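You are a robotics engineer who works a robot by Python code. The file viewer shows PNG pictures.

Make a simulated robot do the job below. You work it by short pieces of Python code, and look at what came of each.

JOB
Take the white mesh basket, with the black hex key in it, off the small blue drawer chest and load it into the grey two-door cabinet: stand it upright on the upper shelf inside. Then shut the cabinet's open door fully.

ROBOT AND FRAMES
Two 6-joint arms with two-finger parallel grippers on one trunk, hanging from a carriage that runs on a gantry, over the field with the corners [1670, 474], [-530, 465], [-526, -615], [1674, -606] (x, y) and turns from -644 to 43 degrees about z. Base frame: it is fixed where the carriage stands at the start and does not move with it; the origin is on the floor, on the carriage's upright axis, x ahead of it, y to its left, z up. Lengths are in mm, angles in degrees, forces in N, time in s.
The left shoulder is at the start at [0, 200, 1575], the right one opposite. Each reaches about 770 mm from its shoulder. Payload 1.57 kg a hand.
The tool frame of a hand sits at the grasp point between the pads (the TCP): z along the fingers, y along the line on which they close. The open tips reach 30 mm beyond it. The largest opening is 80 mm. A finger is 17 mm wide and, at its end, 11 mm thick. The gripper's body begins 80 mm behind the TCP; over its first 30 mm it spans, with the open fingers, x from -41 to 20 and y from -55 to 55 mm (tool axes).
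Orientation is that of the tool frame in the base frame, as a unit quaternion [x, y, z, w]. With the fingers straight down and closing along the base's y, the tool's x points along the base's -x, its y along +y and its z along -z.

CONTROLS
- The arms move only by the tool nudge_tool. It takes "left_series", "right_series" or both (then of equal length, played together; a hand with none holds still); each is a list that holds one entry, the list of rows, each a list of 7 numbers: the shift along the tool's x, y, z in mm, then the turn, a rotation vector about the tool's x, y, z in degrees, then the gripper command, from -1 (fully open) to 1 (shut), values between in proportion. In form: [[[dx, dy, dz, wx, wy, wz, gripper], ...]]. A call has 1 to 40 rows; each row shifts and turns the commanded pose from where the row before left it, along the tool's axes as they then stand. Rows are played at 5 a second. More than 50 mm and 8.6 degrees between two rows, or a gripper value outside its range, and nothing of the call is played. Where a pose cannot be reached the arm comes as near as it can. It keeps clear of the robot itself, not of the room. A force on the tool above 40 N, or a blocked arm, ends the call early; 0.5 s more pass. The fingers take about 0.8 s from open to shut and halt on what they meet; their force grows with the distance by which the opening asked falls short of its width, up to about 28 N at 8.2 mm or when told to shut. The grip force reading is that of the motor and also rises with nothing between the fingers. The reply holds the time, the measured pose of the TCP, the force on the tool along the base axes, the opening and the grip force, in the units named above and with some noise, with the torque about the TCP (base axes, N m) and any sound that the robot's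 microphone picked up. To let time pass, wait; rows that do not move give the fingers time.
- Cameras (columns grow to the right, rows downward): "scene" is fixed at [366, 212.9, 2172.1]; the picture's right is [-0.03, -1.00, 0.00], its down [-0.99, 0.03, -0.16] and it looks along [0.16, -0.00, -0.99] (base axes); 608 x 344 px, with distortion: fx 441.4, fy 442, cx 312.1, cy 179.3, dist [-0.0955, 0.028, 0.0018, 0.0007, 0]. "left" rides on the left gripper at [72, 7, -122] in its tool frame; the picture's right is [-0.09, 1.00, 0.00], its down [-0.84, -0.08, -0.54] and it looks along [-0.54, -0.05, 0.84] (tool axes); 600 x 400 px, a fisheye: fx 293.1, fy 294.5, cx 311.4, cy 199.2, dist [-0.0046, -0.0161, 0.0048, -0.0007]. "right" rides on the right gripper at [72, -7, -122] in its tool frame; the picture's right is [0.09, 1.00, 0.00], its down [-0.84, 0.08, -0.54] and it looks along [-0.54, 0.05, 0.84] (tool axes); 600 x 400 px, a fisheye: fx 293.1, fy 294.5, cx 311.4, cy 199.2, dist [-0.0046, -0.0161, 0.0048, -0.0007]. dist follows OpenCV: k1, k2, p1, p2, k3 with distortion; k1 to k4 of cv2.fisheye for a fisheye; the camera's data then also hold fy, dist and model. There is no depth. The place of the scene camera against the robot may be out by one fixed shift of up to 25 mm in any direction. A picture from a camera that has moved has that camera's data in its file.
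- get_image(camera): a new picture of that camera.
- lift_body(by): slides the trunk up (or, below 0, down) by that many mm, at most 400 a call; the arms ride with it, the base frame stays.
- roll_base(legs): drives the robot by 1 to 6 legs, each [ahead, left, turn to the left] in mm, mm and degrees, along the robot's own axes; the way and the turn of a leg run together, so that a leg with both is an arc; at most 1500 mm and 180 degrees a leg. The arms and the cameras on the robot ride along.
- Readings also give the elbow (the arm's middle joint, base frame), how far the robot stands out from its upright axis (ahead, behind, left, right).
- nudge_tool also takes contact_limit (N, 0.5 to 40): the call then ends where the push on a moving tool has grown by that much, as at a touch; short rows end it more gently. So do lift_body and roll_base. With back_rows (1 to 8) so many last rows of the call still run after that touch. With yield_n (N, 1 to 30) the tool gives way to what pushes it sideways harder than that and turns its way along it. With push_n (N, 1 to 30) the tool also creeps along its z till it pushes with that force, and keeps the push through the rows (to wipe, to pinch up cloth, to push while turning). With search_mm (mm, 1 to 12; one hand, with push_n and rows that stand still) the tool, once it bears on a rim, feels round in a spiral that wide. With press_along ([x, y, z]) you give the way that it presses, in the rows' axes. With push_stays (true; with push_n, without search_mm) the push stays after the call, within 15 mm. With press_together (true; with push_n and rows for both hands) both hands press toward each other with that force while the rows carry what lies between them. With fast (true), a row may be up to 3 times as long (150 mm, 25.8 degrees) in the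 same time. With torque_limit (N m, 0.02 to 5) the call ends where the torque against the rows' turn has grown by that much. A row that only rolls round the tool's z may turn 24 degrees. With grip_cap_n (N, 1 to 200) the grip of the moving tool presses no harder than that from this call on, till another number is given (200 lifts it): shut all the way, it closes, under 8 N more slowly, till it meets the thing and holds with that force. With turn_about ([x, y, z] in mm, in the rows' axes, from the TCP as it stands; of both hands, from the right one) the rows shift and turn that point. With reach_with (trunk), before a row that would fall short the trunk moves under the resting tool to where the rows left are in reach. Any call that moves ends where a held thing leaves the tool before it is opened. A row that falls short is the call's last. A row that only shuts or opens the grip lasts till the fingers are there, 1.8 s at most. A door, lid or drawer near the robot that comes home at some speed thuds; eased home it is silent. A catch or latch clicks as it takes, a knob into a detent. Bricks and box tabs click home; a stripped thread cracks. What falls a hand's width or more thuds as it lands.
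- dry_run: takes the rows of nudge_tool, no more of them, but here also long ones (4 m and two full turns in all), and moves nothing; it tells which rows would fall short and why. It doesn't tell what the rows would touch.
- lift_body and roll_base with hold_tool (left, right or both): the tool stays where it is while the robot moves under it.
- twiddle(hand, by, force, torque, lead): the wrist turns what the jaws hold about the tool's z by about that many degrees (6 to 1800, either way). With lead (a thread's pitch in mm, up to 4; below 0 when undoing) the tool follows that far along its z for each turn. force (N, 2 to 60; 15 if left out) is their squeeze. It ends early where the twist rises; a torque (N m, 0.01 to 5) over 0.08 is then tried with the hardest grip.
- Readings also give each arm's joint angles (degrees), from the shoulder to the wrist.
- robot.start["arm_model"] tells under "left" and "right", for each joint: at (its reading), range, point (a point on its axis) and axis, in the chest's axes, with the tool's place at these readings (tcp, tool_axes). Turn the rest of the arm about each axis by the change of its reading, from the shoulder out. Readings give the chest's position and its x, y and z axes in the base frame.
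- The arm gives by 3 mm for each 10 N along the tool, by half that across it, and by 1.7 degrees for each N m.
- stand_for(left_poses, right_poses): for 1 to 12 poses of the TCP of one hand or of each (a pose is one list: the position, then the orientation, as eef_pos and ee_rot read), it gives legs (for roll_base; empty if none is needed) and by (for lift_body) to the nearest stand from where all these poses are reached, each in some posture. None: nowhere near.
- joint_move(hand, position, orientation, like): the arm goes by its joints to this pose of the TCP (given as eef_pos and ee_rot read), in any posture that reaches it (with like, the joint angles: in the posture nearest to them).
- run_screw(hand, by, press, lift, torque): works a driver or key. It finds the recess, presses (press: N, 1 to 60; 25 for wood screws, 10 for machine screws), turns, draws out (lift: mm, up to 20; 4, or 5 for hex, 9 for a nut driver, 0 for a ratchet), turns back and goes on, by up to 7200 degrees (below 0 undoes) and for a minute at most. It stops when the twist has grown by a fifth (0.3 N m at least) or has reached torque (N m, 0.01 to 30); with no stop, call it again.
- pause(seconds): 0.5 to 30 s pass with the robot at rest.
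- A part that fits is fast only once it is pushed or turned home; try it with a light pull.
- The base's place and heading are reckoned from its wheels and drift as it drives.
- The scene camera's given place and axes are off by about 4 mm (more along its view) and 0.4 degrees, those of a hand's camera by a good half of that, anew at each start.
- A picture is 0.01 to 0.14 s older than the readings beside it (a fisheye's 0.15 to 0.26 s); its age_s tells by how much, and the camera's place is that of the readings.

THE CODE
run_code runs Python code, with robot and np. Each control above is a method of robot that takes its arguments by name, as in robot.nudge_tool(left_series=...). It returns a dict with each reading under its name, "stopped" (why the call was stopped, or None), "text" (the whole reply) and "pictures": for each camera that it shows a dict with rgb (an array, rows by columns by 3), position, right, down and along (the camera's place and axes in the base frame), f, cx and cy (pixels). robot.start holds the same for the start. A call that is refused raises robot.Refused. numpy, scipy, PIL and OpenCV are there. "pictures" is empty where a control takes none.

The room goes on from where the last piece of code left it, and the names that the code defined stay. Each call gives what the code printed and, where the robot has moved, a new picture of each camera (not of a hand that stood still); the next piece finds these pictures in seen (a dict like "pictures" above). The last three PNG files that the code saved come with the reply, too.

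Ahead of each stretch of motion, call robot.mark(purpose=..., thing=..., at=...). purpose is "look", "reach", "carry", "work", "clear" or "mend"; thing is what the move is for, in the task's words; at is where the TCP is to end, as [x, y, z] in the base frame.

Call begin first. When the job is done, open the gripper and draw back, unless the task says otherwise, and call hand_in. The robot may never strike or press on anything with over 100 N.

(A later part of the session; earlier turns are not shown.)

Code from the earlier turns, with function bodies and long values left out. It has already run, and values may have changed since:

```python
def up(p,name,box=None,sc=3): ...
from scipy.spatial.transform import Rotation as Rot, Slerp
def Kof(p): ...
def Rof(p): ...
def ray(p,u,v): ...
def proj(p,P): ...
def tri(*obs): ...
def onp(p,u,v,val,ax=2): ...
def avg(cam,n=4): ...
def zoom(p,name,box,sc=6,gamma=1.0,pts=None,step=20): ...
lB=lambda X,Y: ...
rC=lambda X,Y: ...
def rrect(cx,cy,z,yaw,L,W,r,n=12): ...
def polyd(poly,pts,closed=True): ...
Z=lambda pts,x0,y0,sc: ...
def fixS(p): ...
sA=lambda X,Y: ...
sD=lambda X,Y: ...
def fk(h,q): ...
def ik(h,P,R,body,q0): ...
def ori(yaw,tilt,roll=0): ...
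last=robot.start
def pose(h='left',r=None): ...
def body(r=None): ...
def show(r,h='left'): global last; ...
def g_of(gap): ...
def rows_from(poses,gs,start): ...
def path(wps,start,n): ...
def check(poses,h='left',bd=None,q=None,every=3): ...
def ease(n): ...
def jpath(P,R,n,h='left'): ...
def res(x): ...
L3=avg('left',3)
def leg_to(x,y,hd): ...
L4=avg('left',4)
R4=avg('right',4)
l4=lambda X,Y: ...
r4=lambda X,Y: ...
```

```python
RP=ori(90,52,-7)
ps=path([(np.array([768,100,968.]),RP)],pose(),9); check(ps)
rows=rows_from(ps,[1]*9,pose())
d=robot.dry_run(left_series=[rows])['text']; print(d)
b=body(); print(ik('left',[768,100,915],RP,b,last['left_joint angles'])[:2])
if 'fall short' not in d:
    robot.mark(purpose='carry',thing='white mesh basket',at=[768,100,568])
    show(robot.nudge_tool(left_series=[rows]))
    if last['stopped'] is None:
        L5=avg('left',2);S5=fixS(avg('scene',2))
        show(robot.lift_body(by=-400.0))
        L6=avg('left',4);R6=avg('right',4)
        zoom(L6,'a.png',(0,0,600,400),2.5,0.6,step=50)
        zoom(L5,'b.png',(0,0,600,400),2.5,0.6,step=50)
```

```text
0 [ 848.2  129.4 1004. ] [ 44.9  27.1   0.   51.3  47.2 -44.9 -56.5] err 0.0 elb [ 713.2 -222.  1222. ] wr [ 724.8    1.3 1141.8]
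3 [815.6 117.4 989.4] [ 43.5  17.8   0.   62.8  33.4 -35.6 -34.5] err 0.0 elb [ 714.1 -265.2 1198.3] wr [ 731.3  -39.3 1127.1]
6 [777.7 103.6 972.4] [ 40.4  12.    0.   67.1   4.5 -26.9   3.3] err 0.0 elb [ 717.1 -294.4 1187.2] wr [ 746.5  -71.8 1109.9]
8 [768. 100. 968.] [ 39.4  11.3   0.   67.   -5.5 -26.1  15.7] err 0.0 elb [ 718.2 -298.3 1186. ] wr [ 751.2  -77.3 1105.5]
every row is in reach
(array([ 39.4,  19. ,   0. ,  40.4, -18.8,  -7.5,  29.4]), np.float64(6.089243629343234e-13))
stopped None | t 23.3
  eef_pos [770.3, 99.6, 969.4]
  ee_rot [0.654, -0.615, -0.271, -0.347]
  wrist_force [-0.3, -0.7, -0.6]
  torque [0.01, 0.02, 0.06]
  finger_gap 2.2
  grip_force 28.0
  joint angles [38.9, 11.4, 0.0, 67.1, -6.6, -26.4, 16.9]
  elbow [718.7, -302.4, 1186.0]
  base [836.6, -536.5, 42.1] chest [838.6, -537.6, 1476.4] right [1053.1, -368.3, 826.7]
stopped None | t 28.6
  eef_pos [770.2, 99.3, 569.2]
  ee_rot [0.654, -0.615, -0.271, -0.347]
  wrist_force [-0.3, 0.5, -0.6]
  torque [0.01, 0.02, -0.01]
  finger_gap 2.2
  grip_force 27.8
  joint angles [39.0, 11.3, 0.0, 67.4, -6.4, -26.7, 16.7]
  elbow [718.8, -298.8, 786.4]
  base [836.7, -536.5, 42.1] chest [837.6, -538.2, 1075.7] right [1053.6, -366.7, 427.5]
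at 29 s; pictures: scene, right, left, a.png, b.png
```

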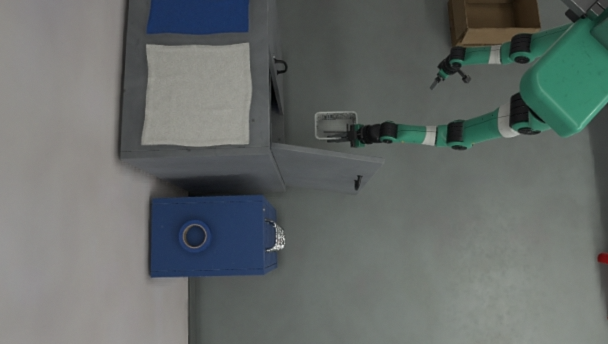

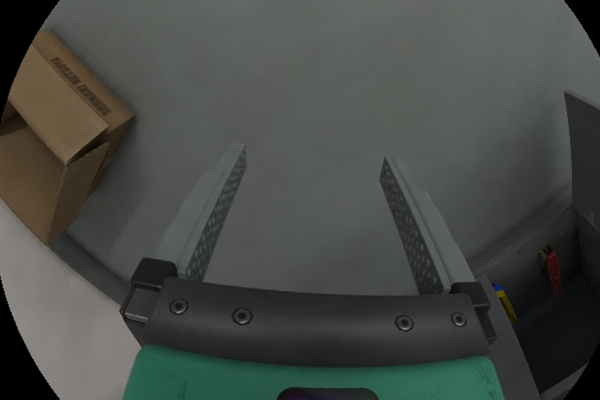

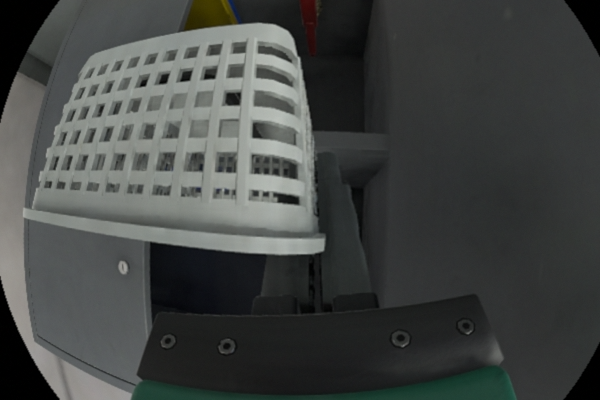

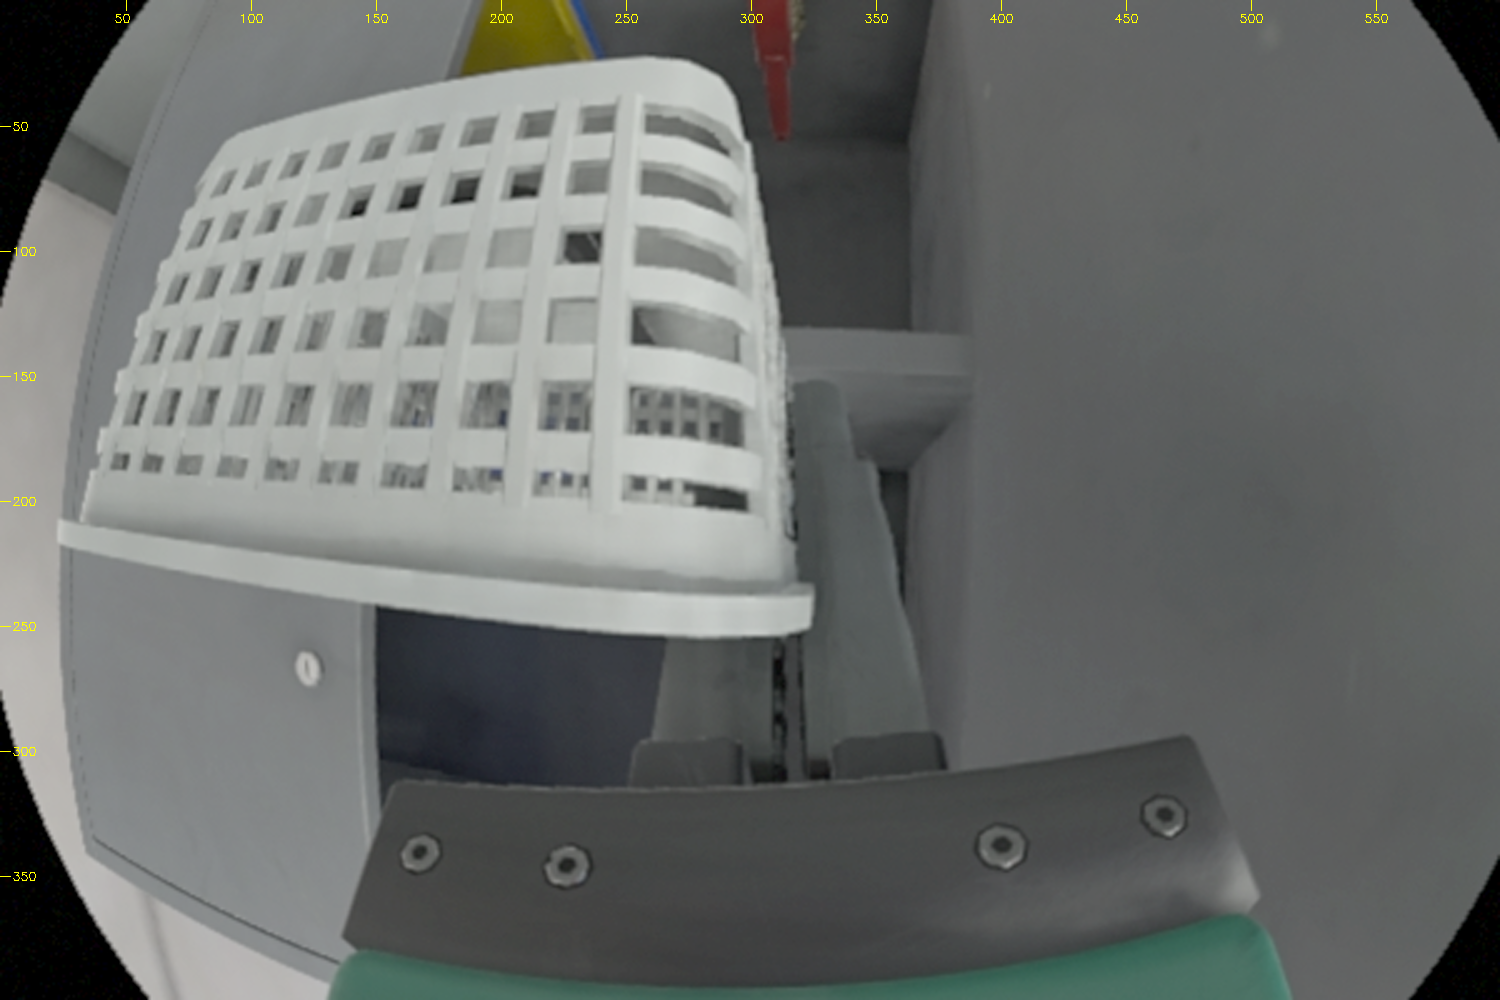

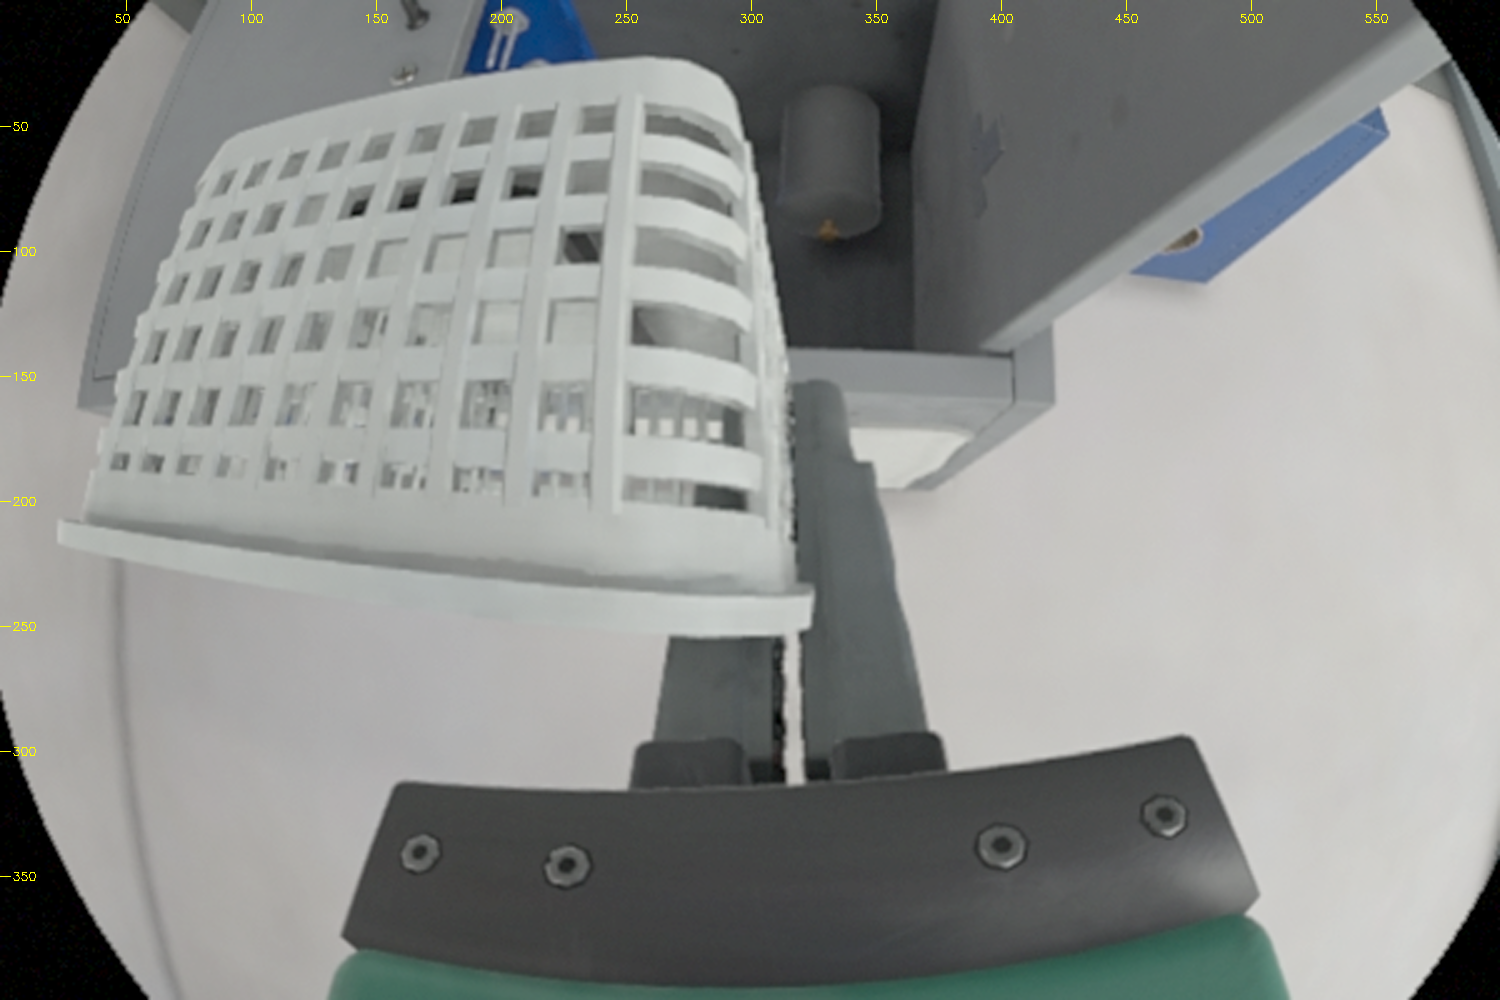

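```python
l5=lambda X,Y:(L5,*Z([(X,Y)],0,0,2.5)[0]); l6=lambda X,Y:(L6,*Z([(X,Y)],0,0,2.5)[0])
for y in (330,340,350): print(y,onp(*l6(880,372),y,1),onp(*l6(880,331),y,1),onp(*r4(740,510),y,1))
print('lock',tri(l6(308,668),l5(404,74),l4(768,47)))
print('closed door edge',onp(*l6(360,700),317,1),onp(*l6(377,700),335,1))
print('cab corner',onp(*l5(1055,403),313,1),onp(*l5(1013,400),313,1),onp(*l5(1012,354),313,1),'door',onp(*l5(985,347),310,1),onp(*l5(1010,350),310,1))
print('far corner',onp(*l5(78,407),317,1),onp(*l6(86,853),317,1),tri(l5(78,407),l6(86,853)))
print('door top edge',onp(*l5(1410,22),878),onp(*l5(1448,60),878))
print('tray',onp(*l5(597,57),510),onp(*l5(570,0),510),'can',onp(*l5(832,86),484))
```

```text
330 [733.  330.  485.5] [733.4 330.  463. ] [858.1 330.  487.7]
340 [732.3 340.  482.8] [732.7 340.  459.7] [856.1 340.  481.5]
350 [731.5 350.  480.1] [732.  350.  456.4] [854.2 350.  475.4]
lock (array([1059.4,  316.2,  668.5]), array([0.4, 0.9, 0.5]))
closed door edge [1018.2  317.   681.5] [1017.8  335.   684.2]
cab corner [645.4 313.  898. ] [668.1 313.  898. ] [668.3 313.  873.8] door [683.3 310.  872.1] [670.1 310.  872.7]
far corner [1381.7  317.   900.9] [1383.5  317.   896.4] (array([1390.2,  321.4,  899.8]), array([0.5, 0.5]))
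door top edge [647.3  35.2 878. ] [630.5  40.  878. ]
tray [996.4 517.9 510. ] [997.8 428.3 510. ] can [767.1 613.6 484. ]
at 29 s; pictures: none, as the robot has not moved
```

```python
robot.mark(purpose='carry',thing='white mesh basket',at=[822,468,523])
x0,y0,h0=last['robot x, y, heading']
show(robot.roll_base(legs=[leg_to(x0+52,y0+369,h0)]))
L7=avg('left',4)
zoom(L7,'a.png',(0,0,600,400),2.5,0.6,step=50)
```

```text
stopped None | t 31.5
  eef_pos [813.0, 464.8, 568.6]
  ee_rot [0.655, -0.614, -0.272, -0.347]
  wrist_force [-0.1, 0.5, -1.7]
  torque [0.02, 0.0, 0.01]
  finger_gap 2.2
  grip_force 27.8
  joint angles [39.0, 11.4, 0.0, 67.2, -6.5, -26.5, 16.7]
  elbow [764.3, 68.4, 786.0]
  base [881.7, -169.6, 42.3] chest [884.7, -171.8, 1076.0] right [1098.7, -2.0, 427.3]
at 32 s; pictures: scene, right, left, a.png
```

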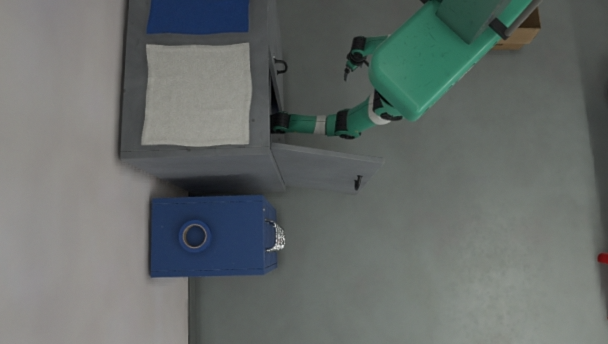

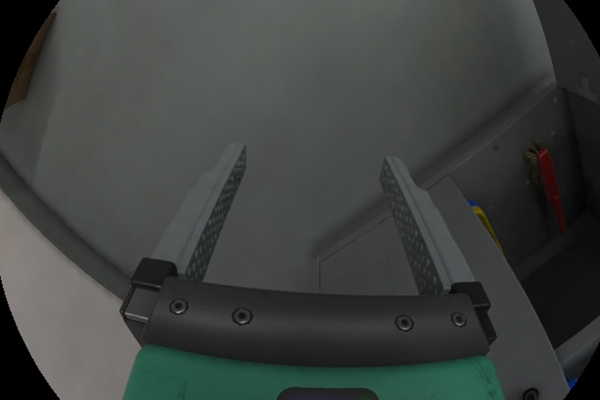

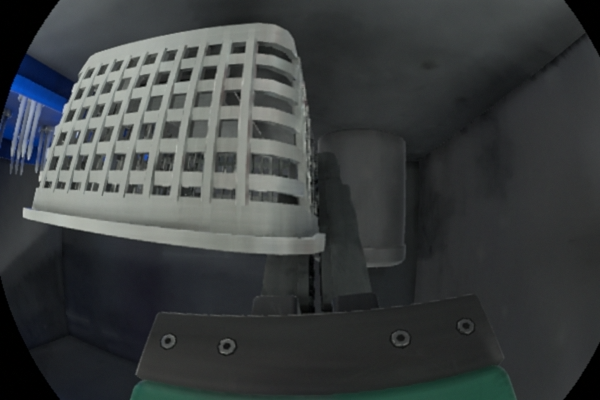

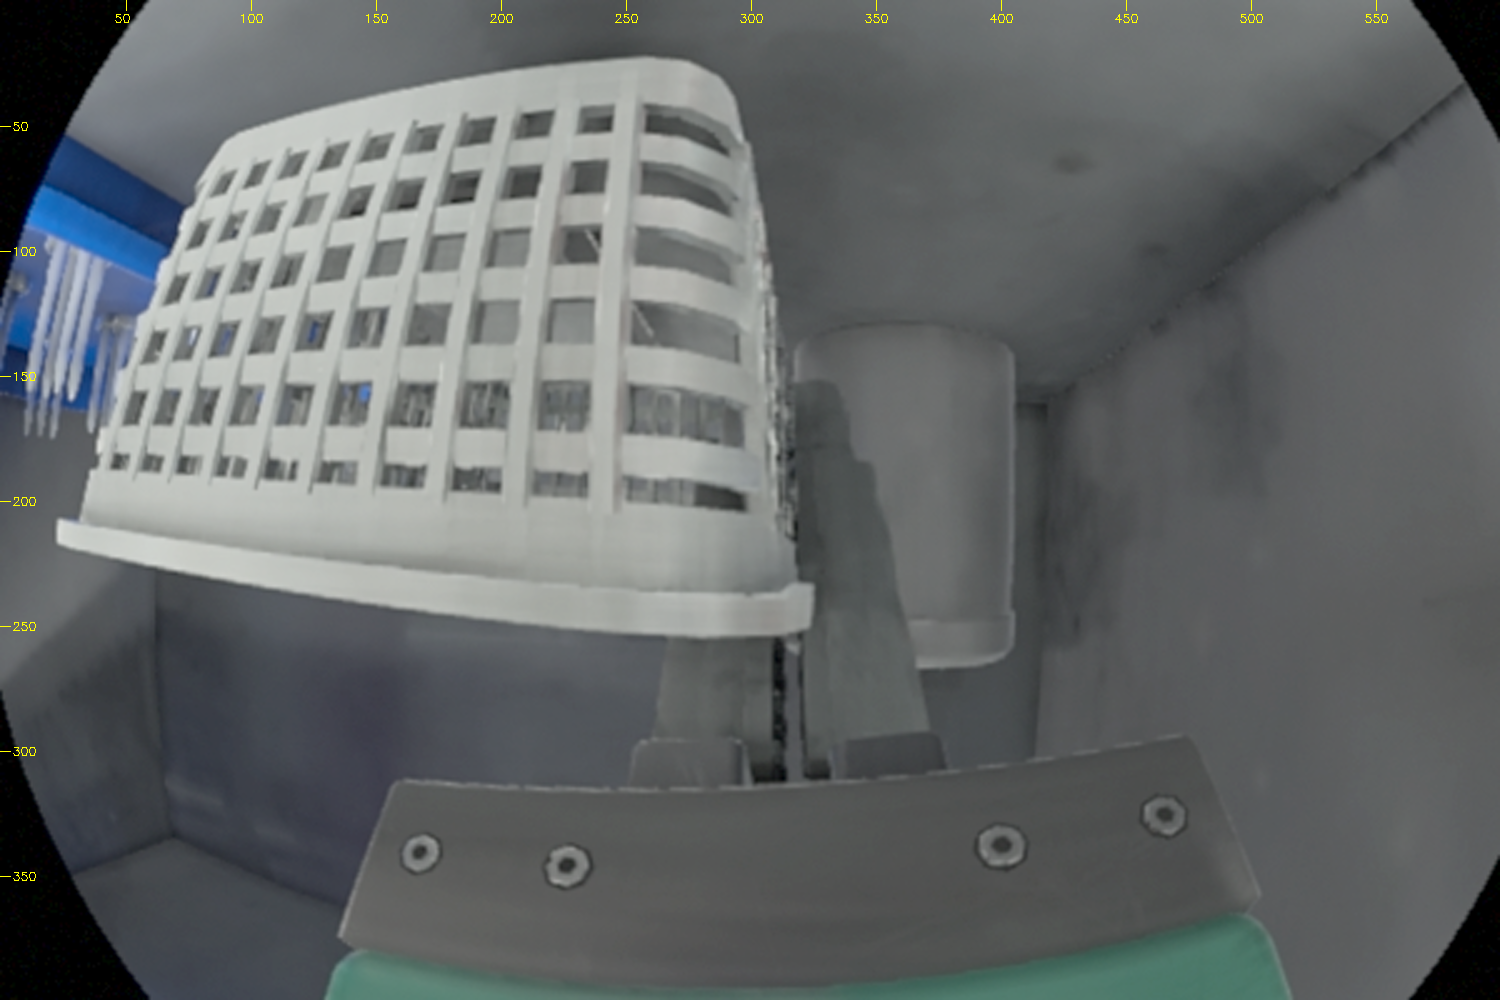

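```python
P,R=pose()
zs=[560,548,538,531,527,524,522,520,518,516]
ps=[(np.array([P[0],P[1],z]),R) for z in zs]; check(ps)
rows=rows_from(ps,[1]*len(ps),pose())
d=robot.dry_run(left_series=[rows])['text']; print(d)
if 'fall short' not in d:
    robot.mark(purpose='carry',thing='white mesh basket',at=[P[0],P[1],522])
    show(robot.nudge_tool(left_series=[rows],contact_limit=3))
    L8=avg('left',3); zoom(L8,'a.png',(0,0,600,400),2,0.6,step=50)
```

```text
0 [813.  464.8 560. ] [ 39.1  11.9   0.   64.3  -6.8 -24.   17.2] err 0.0 elb [764.6  69.6 786.5] wr [797.3 287.4 697.6]
3 [813.  464.8 531. ] [ 39.1  15.4   0.   51.1 -11.1 -14.5  21.7] err 0.0 elb [767.2  87.4 793. ] wr [797.3 287.4 668.6]
6 [813.  464.8 522. ] [ 39.1  17.1   0.   45.8 -14.7 -11.   25.3] err 0.0 elb [768.4  95.4 796.4] wr [797.3 287.4 659.6]
9 [813.  464.8 516. ] [ 39.1  18.5   0.   41.8 -19.3  -8.4  30. ] err 0.0 elb [769.4 102.  799.3] wr [797.4 287.4 653.6]
every row is in reach
stopped stopped in row 10 (left hand): the force on the tool changed by as much as was asked; the commanded pose now lies on the row's line, as far along as the tool got | t 34.7
  eef_pos [814.0, 465.8, 521.6]
  ee_rot [0.656, -0.613, -0.269, -0.349]
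  wrist_force [-0.2, 0.0, 2.2]
  torque [-0.01, -0.1, -0.02]
  finger_gap 2.2
  grip_force 28.9
  joint angles [39.0, 17.8, 0.0, 44.7, -13.9, -10.6, 24.9]
  elbow [767.6, 99.6, 797.4]
  base [881.7, -169.5, 42.3] chest [883.8, -171.1, 1075.1] right [1098.2, -0.2, 427.2]
at 35 s; pictures: scene, left, a.png
```

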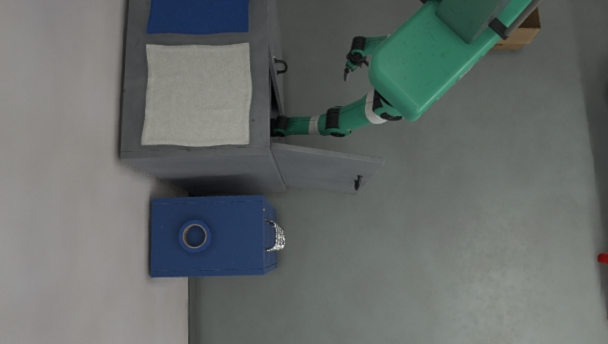

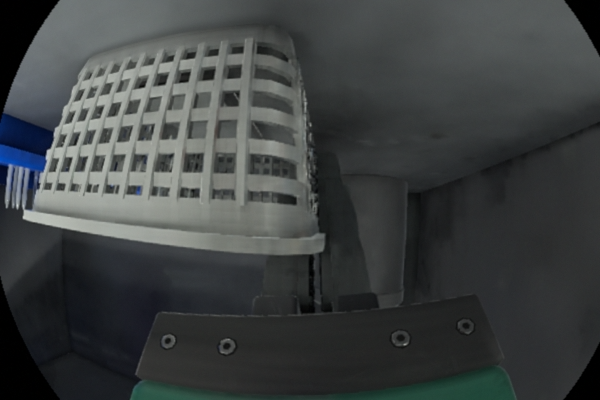

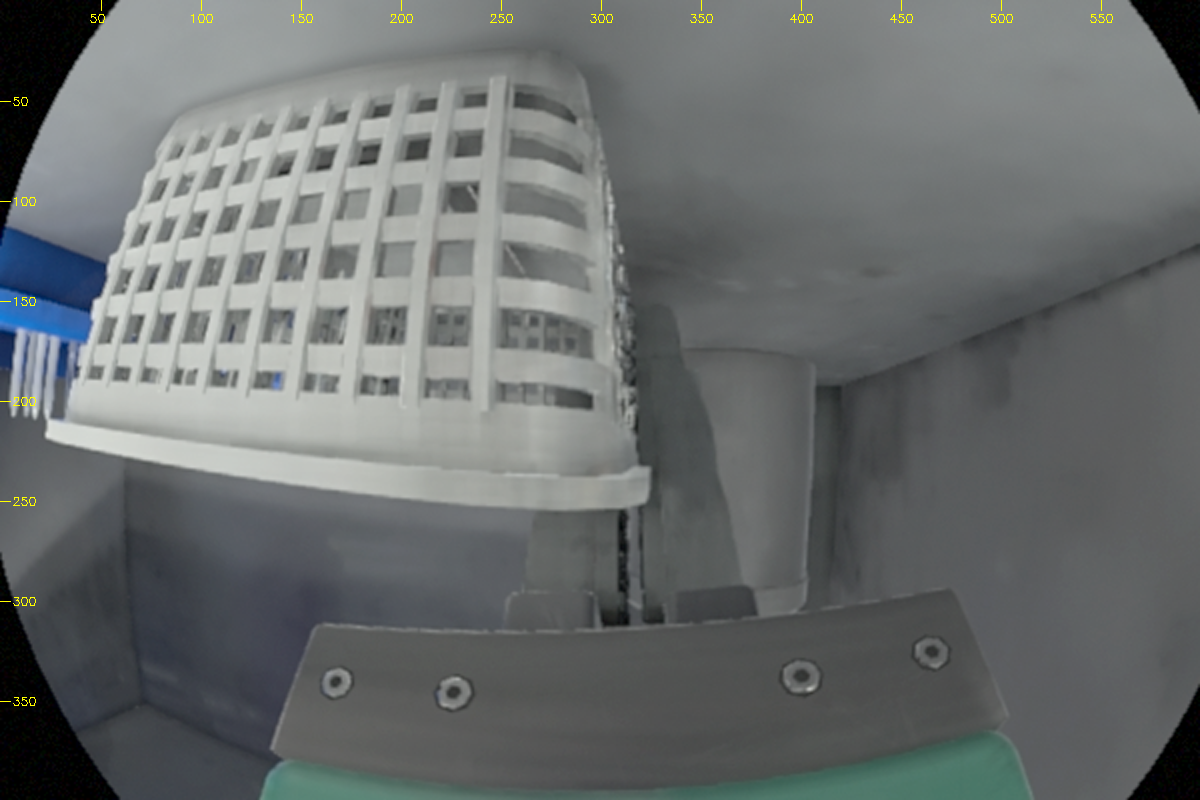

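```python
H=np.array([668.,311,0])
def dvec(phi):
    a=np.radians(phi); return np.array([np.cos(a),-np.sin(a),0]),np.array([-np.sin(a),-np.cos(a),0])
def dpose(phi,r,z,yaw,tilt,off=5):
    u,n=dvec(phi); R=ori(yaw,tilt); tip=H+r*u+off*n+[0,0,z]; return tip-30*R[:,2],R
def quick(P,R,sh):
    w=P-225*R[:,2]-sh; h=np.hypot(w[0],w[1]); D=np.linalg.norm(w); b=np.arctan2(w[1],w[0])
    a=np.arctan2(h,-w[2])+np.arccos(np.clip((237.5**2+D*D-304.7**2)/(2*237.5*D),-1,1))+np.radians(8.1)
    f=np.array([np.sin(a)*np.cos(b),np.sin(a)*np.sin(b),-np.cos(a)]); upv=np.array([np.cos(a)*np.cos(b),np.cos(a)*np.sin(b),np.sin(a)])
    return D,h,np.degrees(b),np.degrees(np.arccos(f@R[:,2])),np.degrees(np.arcsin(-upv@R[:,2]))
from scipy.optimize import differential_evolution
def plan(x,phis):
    sx,sy,r,z,y0,y1,t0,t1=x
    return [dpose(p,r,z,y1+(y0-y1)*p/98,t1+(t0-t1)*p/98) for p in phis]
phis=[110,98,75,50,25,-3]
def cost(x):
    m=[]
    for P,R in plan(x,phis):
        D,h,b,j5,dn=quick(P,R,np.array([x[0],x[1],1076]))
        m+=[(538-D)/2,(h-60)/6,55-j5,dn-2]
    return -min(m)-0.03*x[2]
o=differential_evolution(cost,[(300,800),(-420,0),(200,290),(690,830),(25,48),(50,85),(40,80),(40,85)],seed=1,maxiter=60,popsize=10,polish=False)
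print(o.x,-o.fun-0.03*o.x[2])
for p,(P,R) in zip(phis,plan(o.x,phis)): print(p,P,np.array(quick(P,R,np.array([o.x[0],o.x[1],1076]))))
```

```text
[ 403.9 -198.6  200.8  753.5   47.9   51.2   77.    67.7] 13.39617648654596
110 [574.8 102.4 759.7] [304.3 140.4  80.9  41.2  22.4]
98 [615.5  91.2 760.3] [301.  142.6  63.   31.   26.6]
75 [696.   94.  761.4] [323.  197.3  41.   35.5  34.5]
50 [774.7 132.2 762.5] [376.9 285.9  35.9  41.1  38.1]
25 [829.9 199.9 763.7] [442.5 374.5  39.   38.2  36.2]
-3 [851.5 294.9 765. ] [511.1 459.1  46.2  27.2  26.8]
at 35 s; pictures: none, as the robot has not moved
```

```python
o=differential_evolution(cost,[(300,800),(-420,0),(255,255.1),(700,760),(25,48),(55,85),(40,80),(40,85)],seed=1,maxiter=80,popsize=10,polish=False)
X=o.x; print(X,-o.fun-0.03*X[2])
for p,(P,R) in zip(phis,plan(X,phis)): print(p,P,np.array(quick(P,R,np.array([X[0],X[1],1076]))))
for hd in (42,30,20):
    bd=(X[0]+200*np.sin(np.radians(hd)),X[1]-200*np.cos(np.radians(hd)),hd,1075.5); print(bd)
    q=[40,-30,0,110,40,-40,-40]
    for p,(P,R) in zip(phis,plan(X,phis)):
        q,e,pts=ik('left',P,R,bd,q); print('  ',p,q,round(e,1),pts[3],pts[5])
        if p==110: qs=q.copy()
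    b=body(); Rb=Rot.from_euler('z',b[2],degrees=True).as_matrix(); p_,R_,pts=fk('left',qs)
    print('  here:',Rb@p_+[b[0],b[1],b[3]],(Rb@R_)[:,2]*100,Rb@pts[3]+[b[0],b[1],b[3]],Rb@pts[5]+[b[0],b[1],b[3]])
```

```text
[ 410.6 -180.   255.1  759.5   47.4   55.1   75.1   66. ] 2.292608966242123
110 [556.   51.9 766.7] [266.   73.8  94.   52.2  19.4]
98 [607.9  37.8 767.2] [262.2  76.5  49.   25.   25. ]
75 [710.5  41.6 768.3] [295.3 169.8  20.2  48.3  35.8]
50 [810.4  90.3 769.5] [368.7 286.6  21.5  52.6  39.9]
25 [880.3 176.4 770.6] [451.3 392.9  28.8  45.8  37.2]
-3 [907.4 296.9 771.9] [533.2 489.5  39.   26.2  21. ]
(np.float64(544.4490560541545), np.float64(-328.610510601069), 42, 1075.5)
   110 [ 52.2 -38.7   0.  137.3  65.1 -52.5 -67.5] 0.0 [ 423.  -343.2  818.3] [ 405.4 -106.4  820.4]
   98 [  7.3 -38.2   0.  138.3   4.5 -25.1  -4.5] 0.0 [ 306.1 -302.3  816.7] [ 460.8 -122.2  825.2]
   75 [-21.6 -17.8   0.  129.9 -38.2 -48.3  36.8] 0.0 [ 353.9 -201.5  776.9] [ 570.  -121.3  834.3]
   50 [-20.4   4.8   0.  109.8 -35.9 -52.6  34.5] 0.0 [ 465.6 -158.7  776.5] [677.4 -75.1 844.2]
   25 [-13.2  25.    0.   82.4 -32.3 -45.8  33.3] 0.0 [ 549.7 -104.   815.2] [755.1   9.  853.8]
   -3 [ -2.9  51.1   0.   35.7 -35.3 -26.3  39.3] 0.0 [610.2 -18.7 911.2] [791.  128.1 864.5]
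  here: [893.3 209.5 766.3] [ 66.5  70.7 -23.9] [ 762.4 -186.4  817.9] [743.6  50.4 820. ]
(np.float64(510.6229347823829), np.float64(-353.18662626247794), 30, 1075.5)
   110 [ 64.2 -38.7   0.  137.3  65.1 -52.4 -67.5] 0.0 [ 422.8 -343.2  818.3] [ 405.4 -106.4  820.4]
   98 [ 19.3 -38.1   0.  138.3   4.4 -25.2  -4.5] 0.0 [ 306.1 -302.3  816.7] [ 460.8 -122.2  825.2]
   75 [ -9.6 -17.8   0.  129.9 -38.2 -48.3  36.8] 0.0 [ 353.9 -201.5  776.9] [ 570.  -121.3  834.3]
   50 [ -8.4   4.9   0.  109.8 -35.9 -52.6  34.5] 0.0 [ 465.6 -158.7  776.6] [677.4 -75.1 844.2]
   25 [ -1.2  25.1   0.   82.4 -32.3 -45.8  33.3] 0.0 [ 549.7 -104.   815.3] [755.1   9.  853.8]
   -3 [  9.1  51.1   0.   35.6 -35.4 -26.3  39.4] 0.0 [610.2 -18.6 911.3] [791.  128.1 864.5]
  here: [841.8 234.4 766.3] [ 50.4  83.  -23.9] [ 795.9 -180.1  817.9] [728.4  47.6 820. ]
(np.float64(479.02696344751666), np.float64(-367.9200696627719), 20, 1075.5)
   110 [ 74.1 -38.7   0.  137.3  65.1 -52.4 -67.4] 0.0 [ 422.6 -343.3  818.3] [ 405.4 -106.4  820.4]
   98 [ 29.3 -38.1   0.  138.3   4.4 -25.2  -4.4] 0.0 [ 306.  -302.2  816.6] [ 460.8 -122.2  825.2]
   75 [  0.4 -17.8   0.  129.9 -38.2 -48.3  36.8] 0.0 [ 353.9 -201.5  776.9] [ 570.  -121.3  834.3]
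   50 [  1.6   4.9   0.  109.8 -35.9 -52.6  34.5] 0.0 [ 465.6 -158.7  776.6] [677.4 -75.1 844.2]
   25 [  8.8  25.1   0.   82.3 -32.3 -45.8  33.3] 0.0 [ 549.7 -104.   815.3] [755.1   9.  853.8]
   -3 [ 19.1  51.1   0.   35.5 -35.4 -26.2  39.4] 0.0 [610.2 -18.6 911.5] [791.  128.1 864.5]
  here: [795.7 246.5 766.3] [ 35.2  90.5 -23.9] [ 822.2 -169.7  817.9] [716.4  42.9 820. ]
at 35 s; pictures: none, as the robot has not moved
```

```python
o=differential_evolution(cost,[(300,800),(-420,0),(225,225.1),(700,750),(25,48),(53,85),(40,80),(40,85)],seed=1,maxiter=80,popsize=10,polish=False)
X=o.x; print(X,-o.fun-0.03*X[2])
hd=32; BD=(X[0]+200*np.sin(np.radians(hd)),X[1]-200*np.cos(np.radians(hd)),hd,1075.5); print(BD)
q=[40,-30,0,110,40,-40,-40]
for p,(P,R) in zip(phis,plan(X,phis)):
    q,e,pts=ik('left',P,R,BD,q); print('  ',p,P,q,round(e,1),pts[3],pts[5])
    if p==110: qs=q.copy()
b=body(); Rb=Rot.from_euler('z',b[2],degrees=True).as_matrix(); p_,R_,pts=fk('left',qs)
PO=Rb@p_+[b[0],b[1],b[3]]; RO=Rot.from_matrix(Rb@R_).as_matrix(); print(PO,RO[:,2]*100)
P,R=pose()
W1=(np.array([P[0]-3,P[1]-12,590]),R); W2=(np.array([818,365,665.]),ori(86,54,-4))
psA=path([W1,W2],pose(),9); qa=check(psA,every=2)
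psB=path([(PO,RO)],psA[-1],8); check(psB,q=qa,every=2)
rowsA=[[0,0,0,0,0,0,g_of(34)]]+rows_from(psA,[g_of(34)]*9,pose())
rowsB=rows_from(psB,[1]*8,psA[-1])
print(robot.dry_run(left_series=[rowsA+rowsB])['text'])
```

```text
[ 413.3 -193.9  225.   749.5   47.7   53.2   76.6   65.5] 8.630453743424766
(np.float64(519.2477658129607), np.float64(-363.513399242261), 32, 1075.5)
   110 [566.3  79.8 755.7] [ 56.5 -30.4   0.  129.8  63.3 -46.5 -64.3] 0.0 [ 410.3 -318.6  797.4] [416.4 -81.2 802.8]
   98 [612.1  67.3 756.4] [ 30.7 -30.6   0.  131.3  31.9 -28.4 -32.3] 0.0 [ 356.1 -305.5  797.7] [464.9 -94.6 808.7]
   75 [702.5  70.6 757.7] [  2.6 -16.6   0.  125.4 -23.1 -37.6  22.7] 0.0 [ 368.6 -225.2  775.7] [560.7 -92.7 819.9]
   50 [790.7 113.5 759.2] [ -1.3   3.2   0.  108.7 -26.7 -45.1  26.2] 0.0 [ 456.9 -168.5  775. ] [655.1 -50.6 831.9]
   25 [852.6 189.4 760.5] [  3.3  22.1   0.   84.7 -23.4 -41.8  24.1] 0.0 [ 531.8 -110.6  807.5] [723.5  25.  843.7]
   -3 [876.8 295.9 762.1] [ 11.7  44.6   0.   47.1 -19.  -28.1  21. ] 0.0 [584.4 -31.1 883.2] [755.1 132.  856.6]
[850.9 273.5 755.3] [ 52.8  82.3 -20.9]
0 [813.5 465.6 529.2] [ 39.1  15.7   0.   50.5 -10.3 -14.1  21.2] err 0.0 elb [766.5  89.1 792.5] wr [796.6 288.5 666.9]
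2 [811.2 458.8 573.4] [ 39.3   9.2   0.   71.6  -4.9 -28.7  15.4] err 0.0 elb [761.4  57.2 781.5] wr [794.4 281.6 711.1]
4 [811.8 435.4 620. ] [ 38.8   2.6   0.   91.1  -3.6 -40.8  12.3] err 0.0 elb [756.8  22.9 774. ] wr [793.3 256.8 755.7]
6 [815.6 388.4 654.6] [ 36.7  -6.5   0.  108.7  -4.7 -48.6  11.5] err 0.0 elb [749.3 -24.4 770.4] wr [794.7 208.1 787.6]
8 [818. 365. 665.] [ 35.  -10.7   0.  115.   -6.1 -50.5  12.2] err 0.0 elb [744.4 -46.3 771.3] wr [796.1 184.1 796.9]
0 [819.5 360.8 669.2] [ 35.4 -12.    0.  116.2  -4.4 -49.2  10.2] err 0.0 elb [743.1 -52.9 771.9] wr [793.2 177.8 797.5]
2 [829.  334.5 695.1] [ 39.1 -19.2   0.  122.6   9.6 -41.7  -6.1] err 0.0 elb [739.3 -90.9 778.1] wr [774.6 142.9 799.9]
4 [840.5 302.4 726.8] [ 46.7 -26.3   0.  127.4  37.7 -38.4 -36.8] err 0.0 elb [ 747.8 -127.6  788.8] wr [751.7 109.6 801.4]
6 [849.6 277.1 751.8] [ 55.2 -30.    0.  129.6  60.6 -44.9 -61.4] err 0.0 elb [ 765.5 -144.9  796.1] wr [734.5  90.5 802.3]
7 [850.9 273.5 755.3] [ 56.5 -30.4   0.  129.8  63.3 -46.5 -64.3] err 0.0 elb [ 768.6 -146.4  797. ] wr [732.1  88.2 802.4]
every row is in reach
at 35 s; pictures: scene
```

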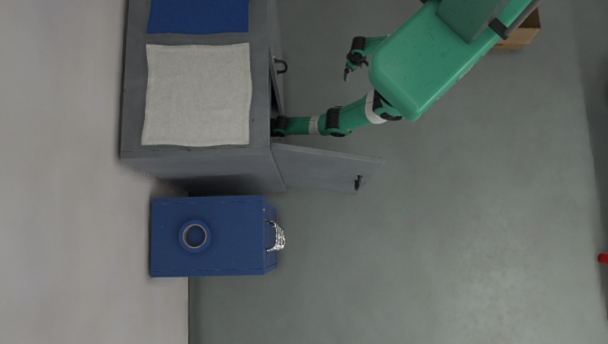

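```python
P,R=pose()
W2=(np.array([828,360,665.]),ori(84,54,-4))
psA=path([W1,W2],pose(),9); qa=check(psA,every=4)
rowsA=[[0,0,0,0,0,0,g_of(34)]]+rows_from(psA,[g_of(34)]*9,pose())
robot.mark(purpose='clear',thing='white mesh basket',at=W2[0].tolist())
show(robot.nudge_tool(left_series=[rowsA]))
L9=avg('left',4); zoom(L9,'a.png',(0,0,600,400),2.5,0.7,step=50)
```

```text
0 [813.3 465.6 529.4] [ 39.1  15.6   0.   50.6 -10.1 -14.2  21.1] err 0.0 elb [766.4  88.9 792.4] wr [796.5 288.4 667.1]
4 [813.3 433.7 621.4] [ 38.9   2.2   0.   91.8  -2.6 -41.1  11. ] err 0.0 elb [756.4  21.2 773.8] wr [792.6 255.3 757. ]
8 [828. 360. 665.] [ 33.8 -11.3   0.  115.5  -5.3 -50.3  11.2] err 0.0 elb [743.1 -49.3 771.6] wr [799.8 179.9 796.9]
stopped None | t 37.5
  eef_pos [829.5, 357.8, 665.7]
  ee_rot [-0.606, 0.653, 0.283, 0.355]
  wrist_force [0.5, -0.2, -1.1]
  torque [-0.02, -0.01, 0.0]
  finger_gap 34.2
  grip_force 0.0
  joint angles [33.3, -11.4, 0.0, 115.7, -6.2, -50.6, 11.8]
  elbow [739.8, -52.0, 773.8]
  base [881.7, -169.5, 42.3] chest [883.7, -171.3, 1075.1] right [1098.0, -0.6, 427.2]
at 38 s; pictures: scene, left, a.png
```

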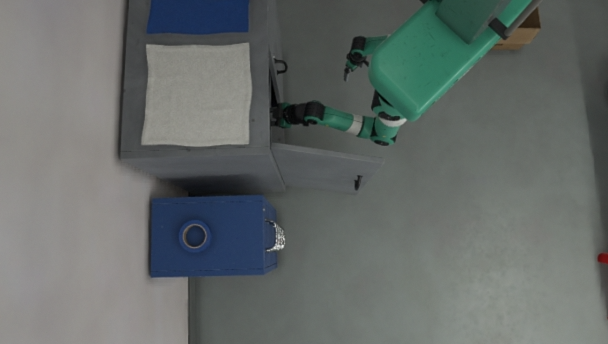

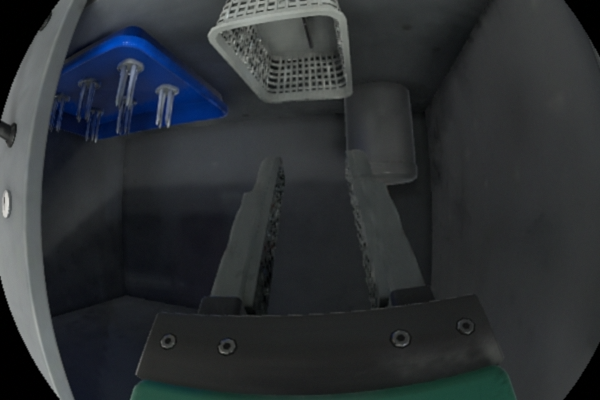

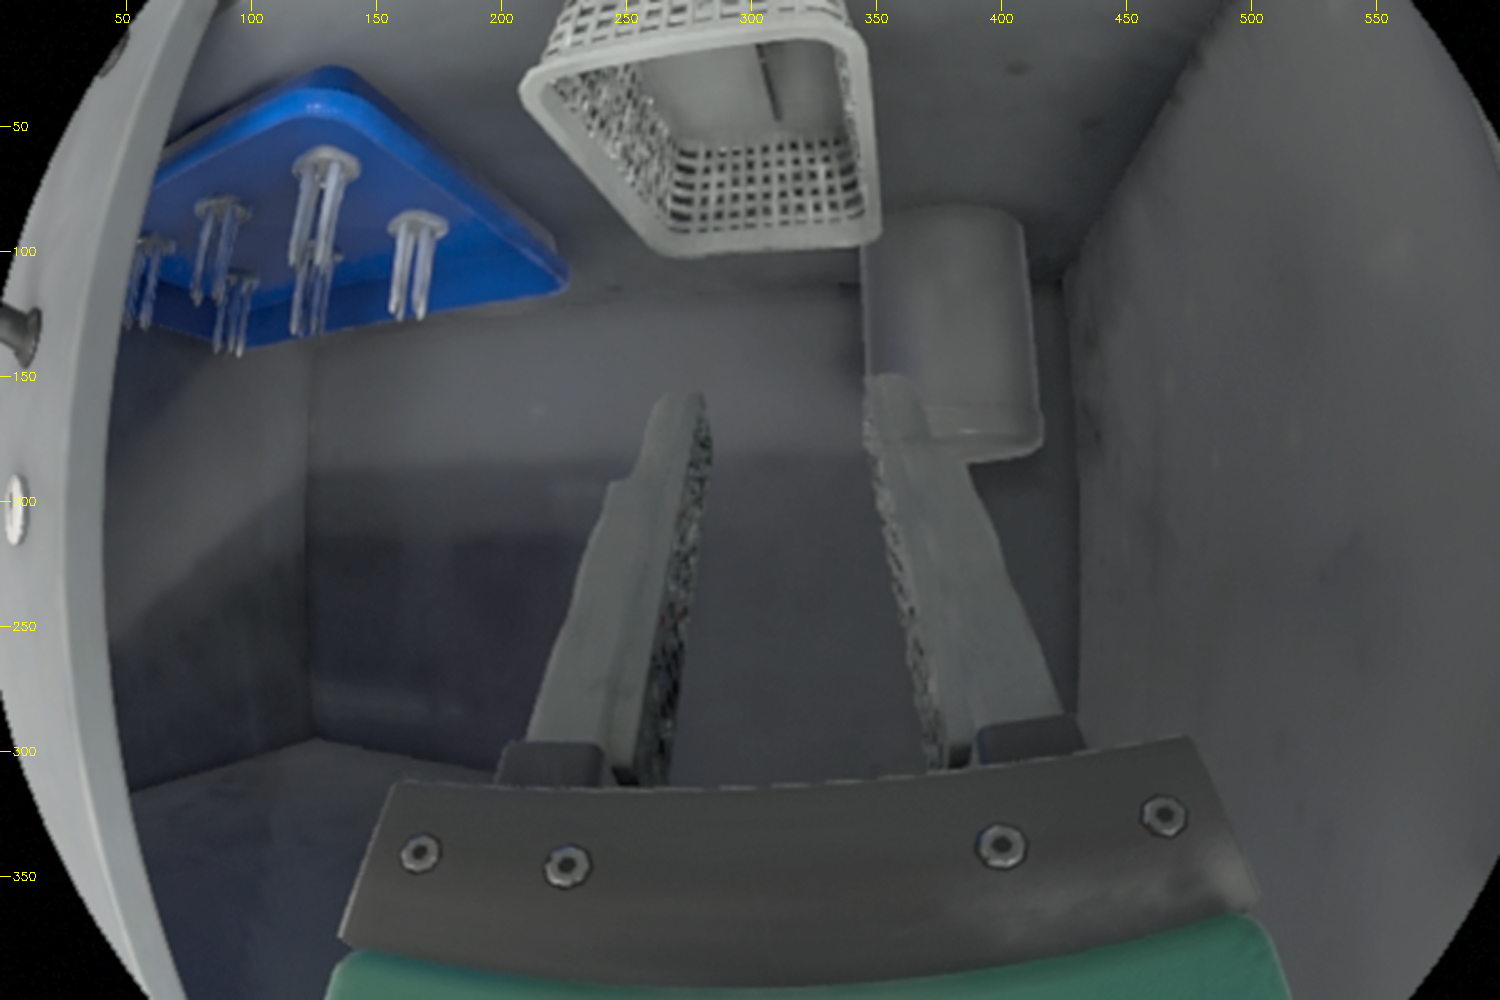

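```python
l9=lambda X,Y:(L9,*Z([(X,Y)],0,0,2.5)[0])
print([onp(*l9(*q),542) for q in[(522,85),(858,30),(878,238),(665,253)]])
hd=40; BD=(X[0]+200*np.sin(np.radians(hd)),X[1]-200*np.cos(np.radians(hd)),hd,1075.5); print(BD)
Ps_,Rs_=plan(X,[110])[0]; qs,e,_=ik('left',Ps_,Rs_,BD,qs); print(qs,e)
b=body(); Rb=Rot.from_euler('z',b[2],degrees=True).as_matrix(); p_,R_,pts=fk('left',qs)
PO=Rb@p_+[b[0],b[1],b[3]]; RO=Rot.from_matrix(Rb@R_).as_matrix(); print(PO,RO[:,2]*100)
def spheres(h,q,bd):
    p,R,pts=fk(h,q); S=[]
    for a,c,r in[(pts[1],pts[3],55),(pts[3],pts[5],48),(pts[5],p-95*R[:,2],55),(p-80*R[:,2],p+20*R[:,2],20)]:
        S+=[(a+(c-a)*t,r) for t in np.linspace(0,1,6)]
    S.append((p+R@[72,7,-122],28))
    Rb=Rot.from_euler('z',bd[2],degrees=True).as_matrix(); return [(Rb@c+[bd[0],bd[1],bd[3]],r) for c,r in S]
def dclear(S,phi=98.5):
    u,n=dvec(phi); out=[]
    for c,r in S:
        d=c-H; l=np.array([d@u,d@n,c[2]]); out.append(np.linalg.norm(l-np.clip(l,[0,-20,65],[348,0,876]))-r)
    return min(out)
way=[b[:3],(BD[0]+225,BD[1]-195,40),(BD[0]-8,BD[1]-195,40),(BD[0]-8,BD[1],40)]
for A,B in zip(way,way[1:]):
    print(np.array(A),np.array(B),np.array([[dclear(spheres(h,q,(*(np.array(A)*(1-t)+np.array(B)*t),1075))) for t in np.linspace(0,1,11)] for h,q in(('left',qs),('right',last['right_joint angles']))]))
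psB=path([(PO,RO)],pose(),8); check(psB,every=2)
rowsB=rows_from(psB,[1]*8,pose()); print(robot.dry_run(left_series=[rowsB])['text'])
```

```text
[array([910.7, 384.7, 542. ]), array([809.4, 383. , 542. ]), array([809.6, 535. , 542. ]), array([911., 534., 542.])]
(np.float64(541.8214349036275), np.float64(-347.11266863477147), 40, 1075.5)
[ 48.5 -30.4   0.  129.8  63.3 -46.5 -64.3] 2.9240287420522487e-13
[891.1 256.2 755.3] [ 63.7  74.2 -20.9]
[ 883.7 -171.3   42.3] [ 766.8 -542.1   40. ] [[ 36.6  31.5  26.3  21.2  16.8  26.6  43.9  60.1  77.2  95.1 118.3]
 [373.  367.5 362.8 361.8 364.8 371.6 382.1 393.4 404.9 419.5 436.8]]
[ 766.8 -542.1   40. ] [ 533.8 -542.1   40. ] [[118.3 107.2  98.8  93.7  79.2  63.   50.8  45.   46.7  51.1  61.3]
 [436.8 420.4 404.6 389.5 375.  361.4 348.7 336.9 326.2 316.7 308.4]]
[ 533.8 -542.1   40. ] [ 533.8 -347.1   40. ] [[ 61.3  45.9  33.3  25.8  25.9  28.8  31.7  34.6  37.4  40.3  43.2]
 [308.4 290.  271.8 253.7 235.8 218.2 200.8 183.7 167.  150.8 135.3]]
0 [832.3 353.1 669.8] [ 33.2 -12.8   0.  117.2  -4.6 -49.4   9.9] err 0.0 elb [740.8 -57.2 772.4] wr [799.7 171.4 798.5]
2 [850.  323.9 695.6] [ 36.  -20.1   0.  123.3  10.8 -41.8  -7.4] err 0.0 elb [734.7 -94.9 779.2] wr [782.6 136.7 800.6]
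4 [871.6 288.3 727. ] [ 41.8 -26.8   0.  127.7  39.3 -39.  -38.4] err 0.0 elb [ 738.5 -129.9  789.7] wr [762.7 106.1 801.6]
6 [888.6 260.2 751.8] [ 47.7 -30.1   0.  129.6  60.8 -45.1 -61.6] err 0.0 elb [ 749.4 -146.6  796.3] wr [749.3  90.9 802.3]
7 [891.1 256.2 755.3] [ 48.5 -30.4   0.  129.8  63.3 -46.5 -64.3] err 0.0 elb [ 751.2 -148.1  797. ] wr [747.7  89.3 802.4]
every row is in reach
at 38 s; pictures: scene
```

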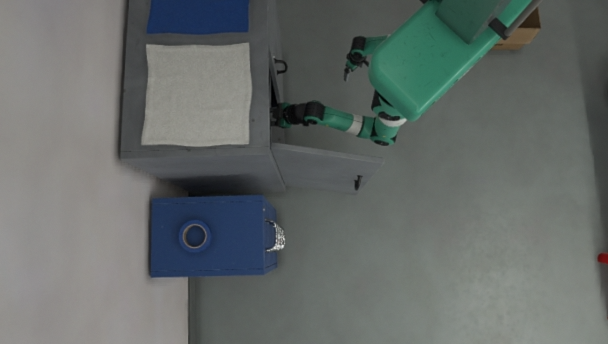

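```python
way=[b[:3],(835,-515,40),(515,-555,40),(535,BD[1],40)]
cl=[min(dclear(spheres('left',qs,(*(np.array(A)*(1-t)+np.array(B)*t),1075))) for t in np.linspace(0,1,21)) for A,B in zip(way,way[1:])]; print(cl)
assert min(cl)>30
robot.mark(purpose='reach',thing="cabinet's open door",at=Ps_.tolist())
show(robot.nudge_tool(left_series=[rowsB]))
L10=avg('left',3)
def legs_to(pts):
    x0,y0,h0=last['robot x, y, heading']; out=[]
    for x,y,hd in pts:
        th=np.radians(hd-h0); a=-(np.radians(h0)+th/2); d=np.array([x-x0,y-y0])/np.sinc(th/2/np.pi)
        out.append([float(np.cos(a)*d[0]-np.sin(a)*d[1]),float(np.sin(a)*d[0]+np.cos(a)*d[1]),float(hd-h0)]); x0,y0,h0=x,y,hd
    return out
if last['stopped'] is None:
    show(robot.roll_base(legs=legs_to(way[1:3])))
    L11=avg('left',3); S11=fixS(avg('scene',3))
    u,n=dvec(98.5)
    edge=[H+348*u+[0,0,z] for z in range(600,880,20)]+[H+[0,0,z] for z in range(600,880,20)]
    zoom(L11,'a.png',(0,0,600,400),2,0.7,step=50,pts=proj(L11,edge))
    P,R=pose()
    zoom(S11,'b.png',(250,100,520,300),4,0.7,pts=proj(S11,[P,P+30*R[:,2],H+348*u+[0,0,875],H+[0,0,875]]))
```

```text
[np.float64(36.58170400365722), np.float64(46.85137542091043), np.float64(35.77156425004881)]
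stopped None | t 39.7
  eef_pos [890.2, 259.5, 754.9]
  ee_rot [-0.326, 0.705, 0.263, 0.572]
  wrist_force [0.2, 0.1, -0.2]
  torque [0.0, -0.01, -0.02]
  finger_gap 0.0
  grip_force 20.3
  joint angles [49.5, -29.7, 0.0, 128.8, 64.2, -47.1, -65.2]
  elbow [753.1, -144.5, 794.5]
  base [881.7, -169.5, 42.3] chest [883.8, -171.2, 1075.1] right [1098.1, -0.4, 427.2]
stopped None | t 44.0
  eef_pos [535.8, -130.0, 754.3]
  ee_rot [-0.309, 0.713, 0.249, 0.577]
  wrist_force [-0.2, 0.1, -0.2]
  torque [-0.01, 0.01, -0.05]
  finger_gap 0.0
  grip_force 19.6
  joint angles [49.4, -29.7, 0.0, 128.8, 64.2, -46.9, -65.2]
  elbow [381.5, -526.0, 793.9]
  base [508.9, -560.3, 39.6] chest [511.1, -559.8, 1075.9] right [732.6, -399.1, 425.0]
at 44 s; pictures: scene, right, left, a.png, b.png
```

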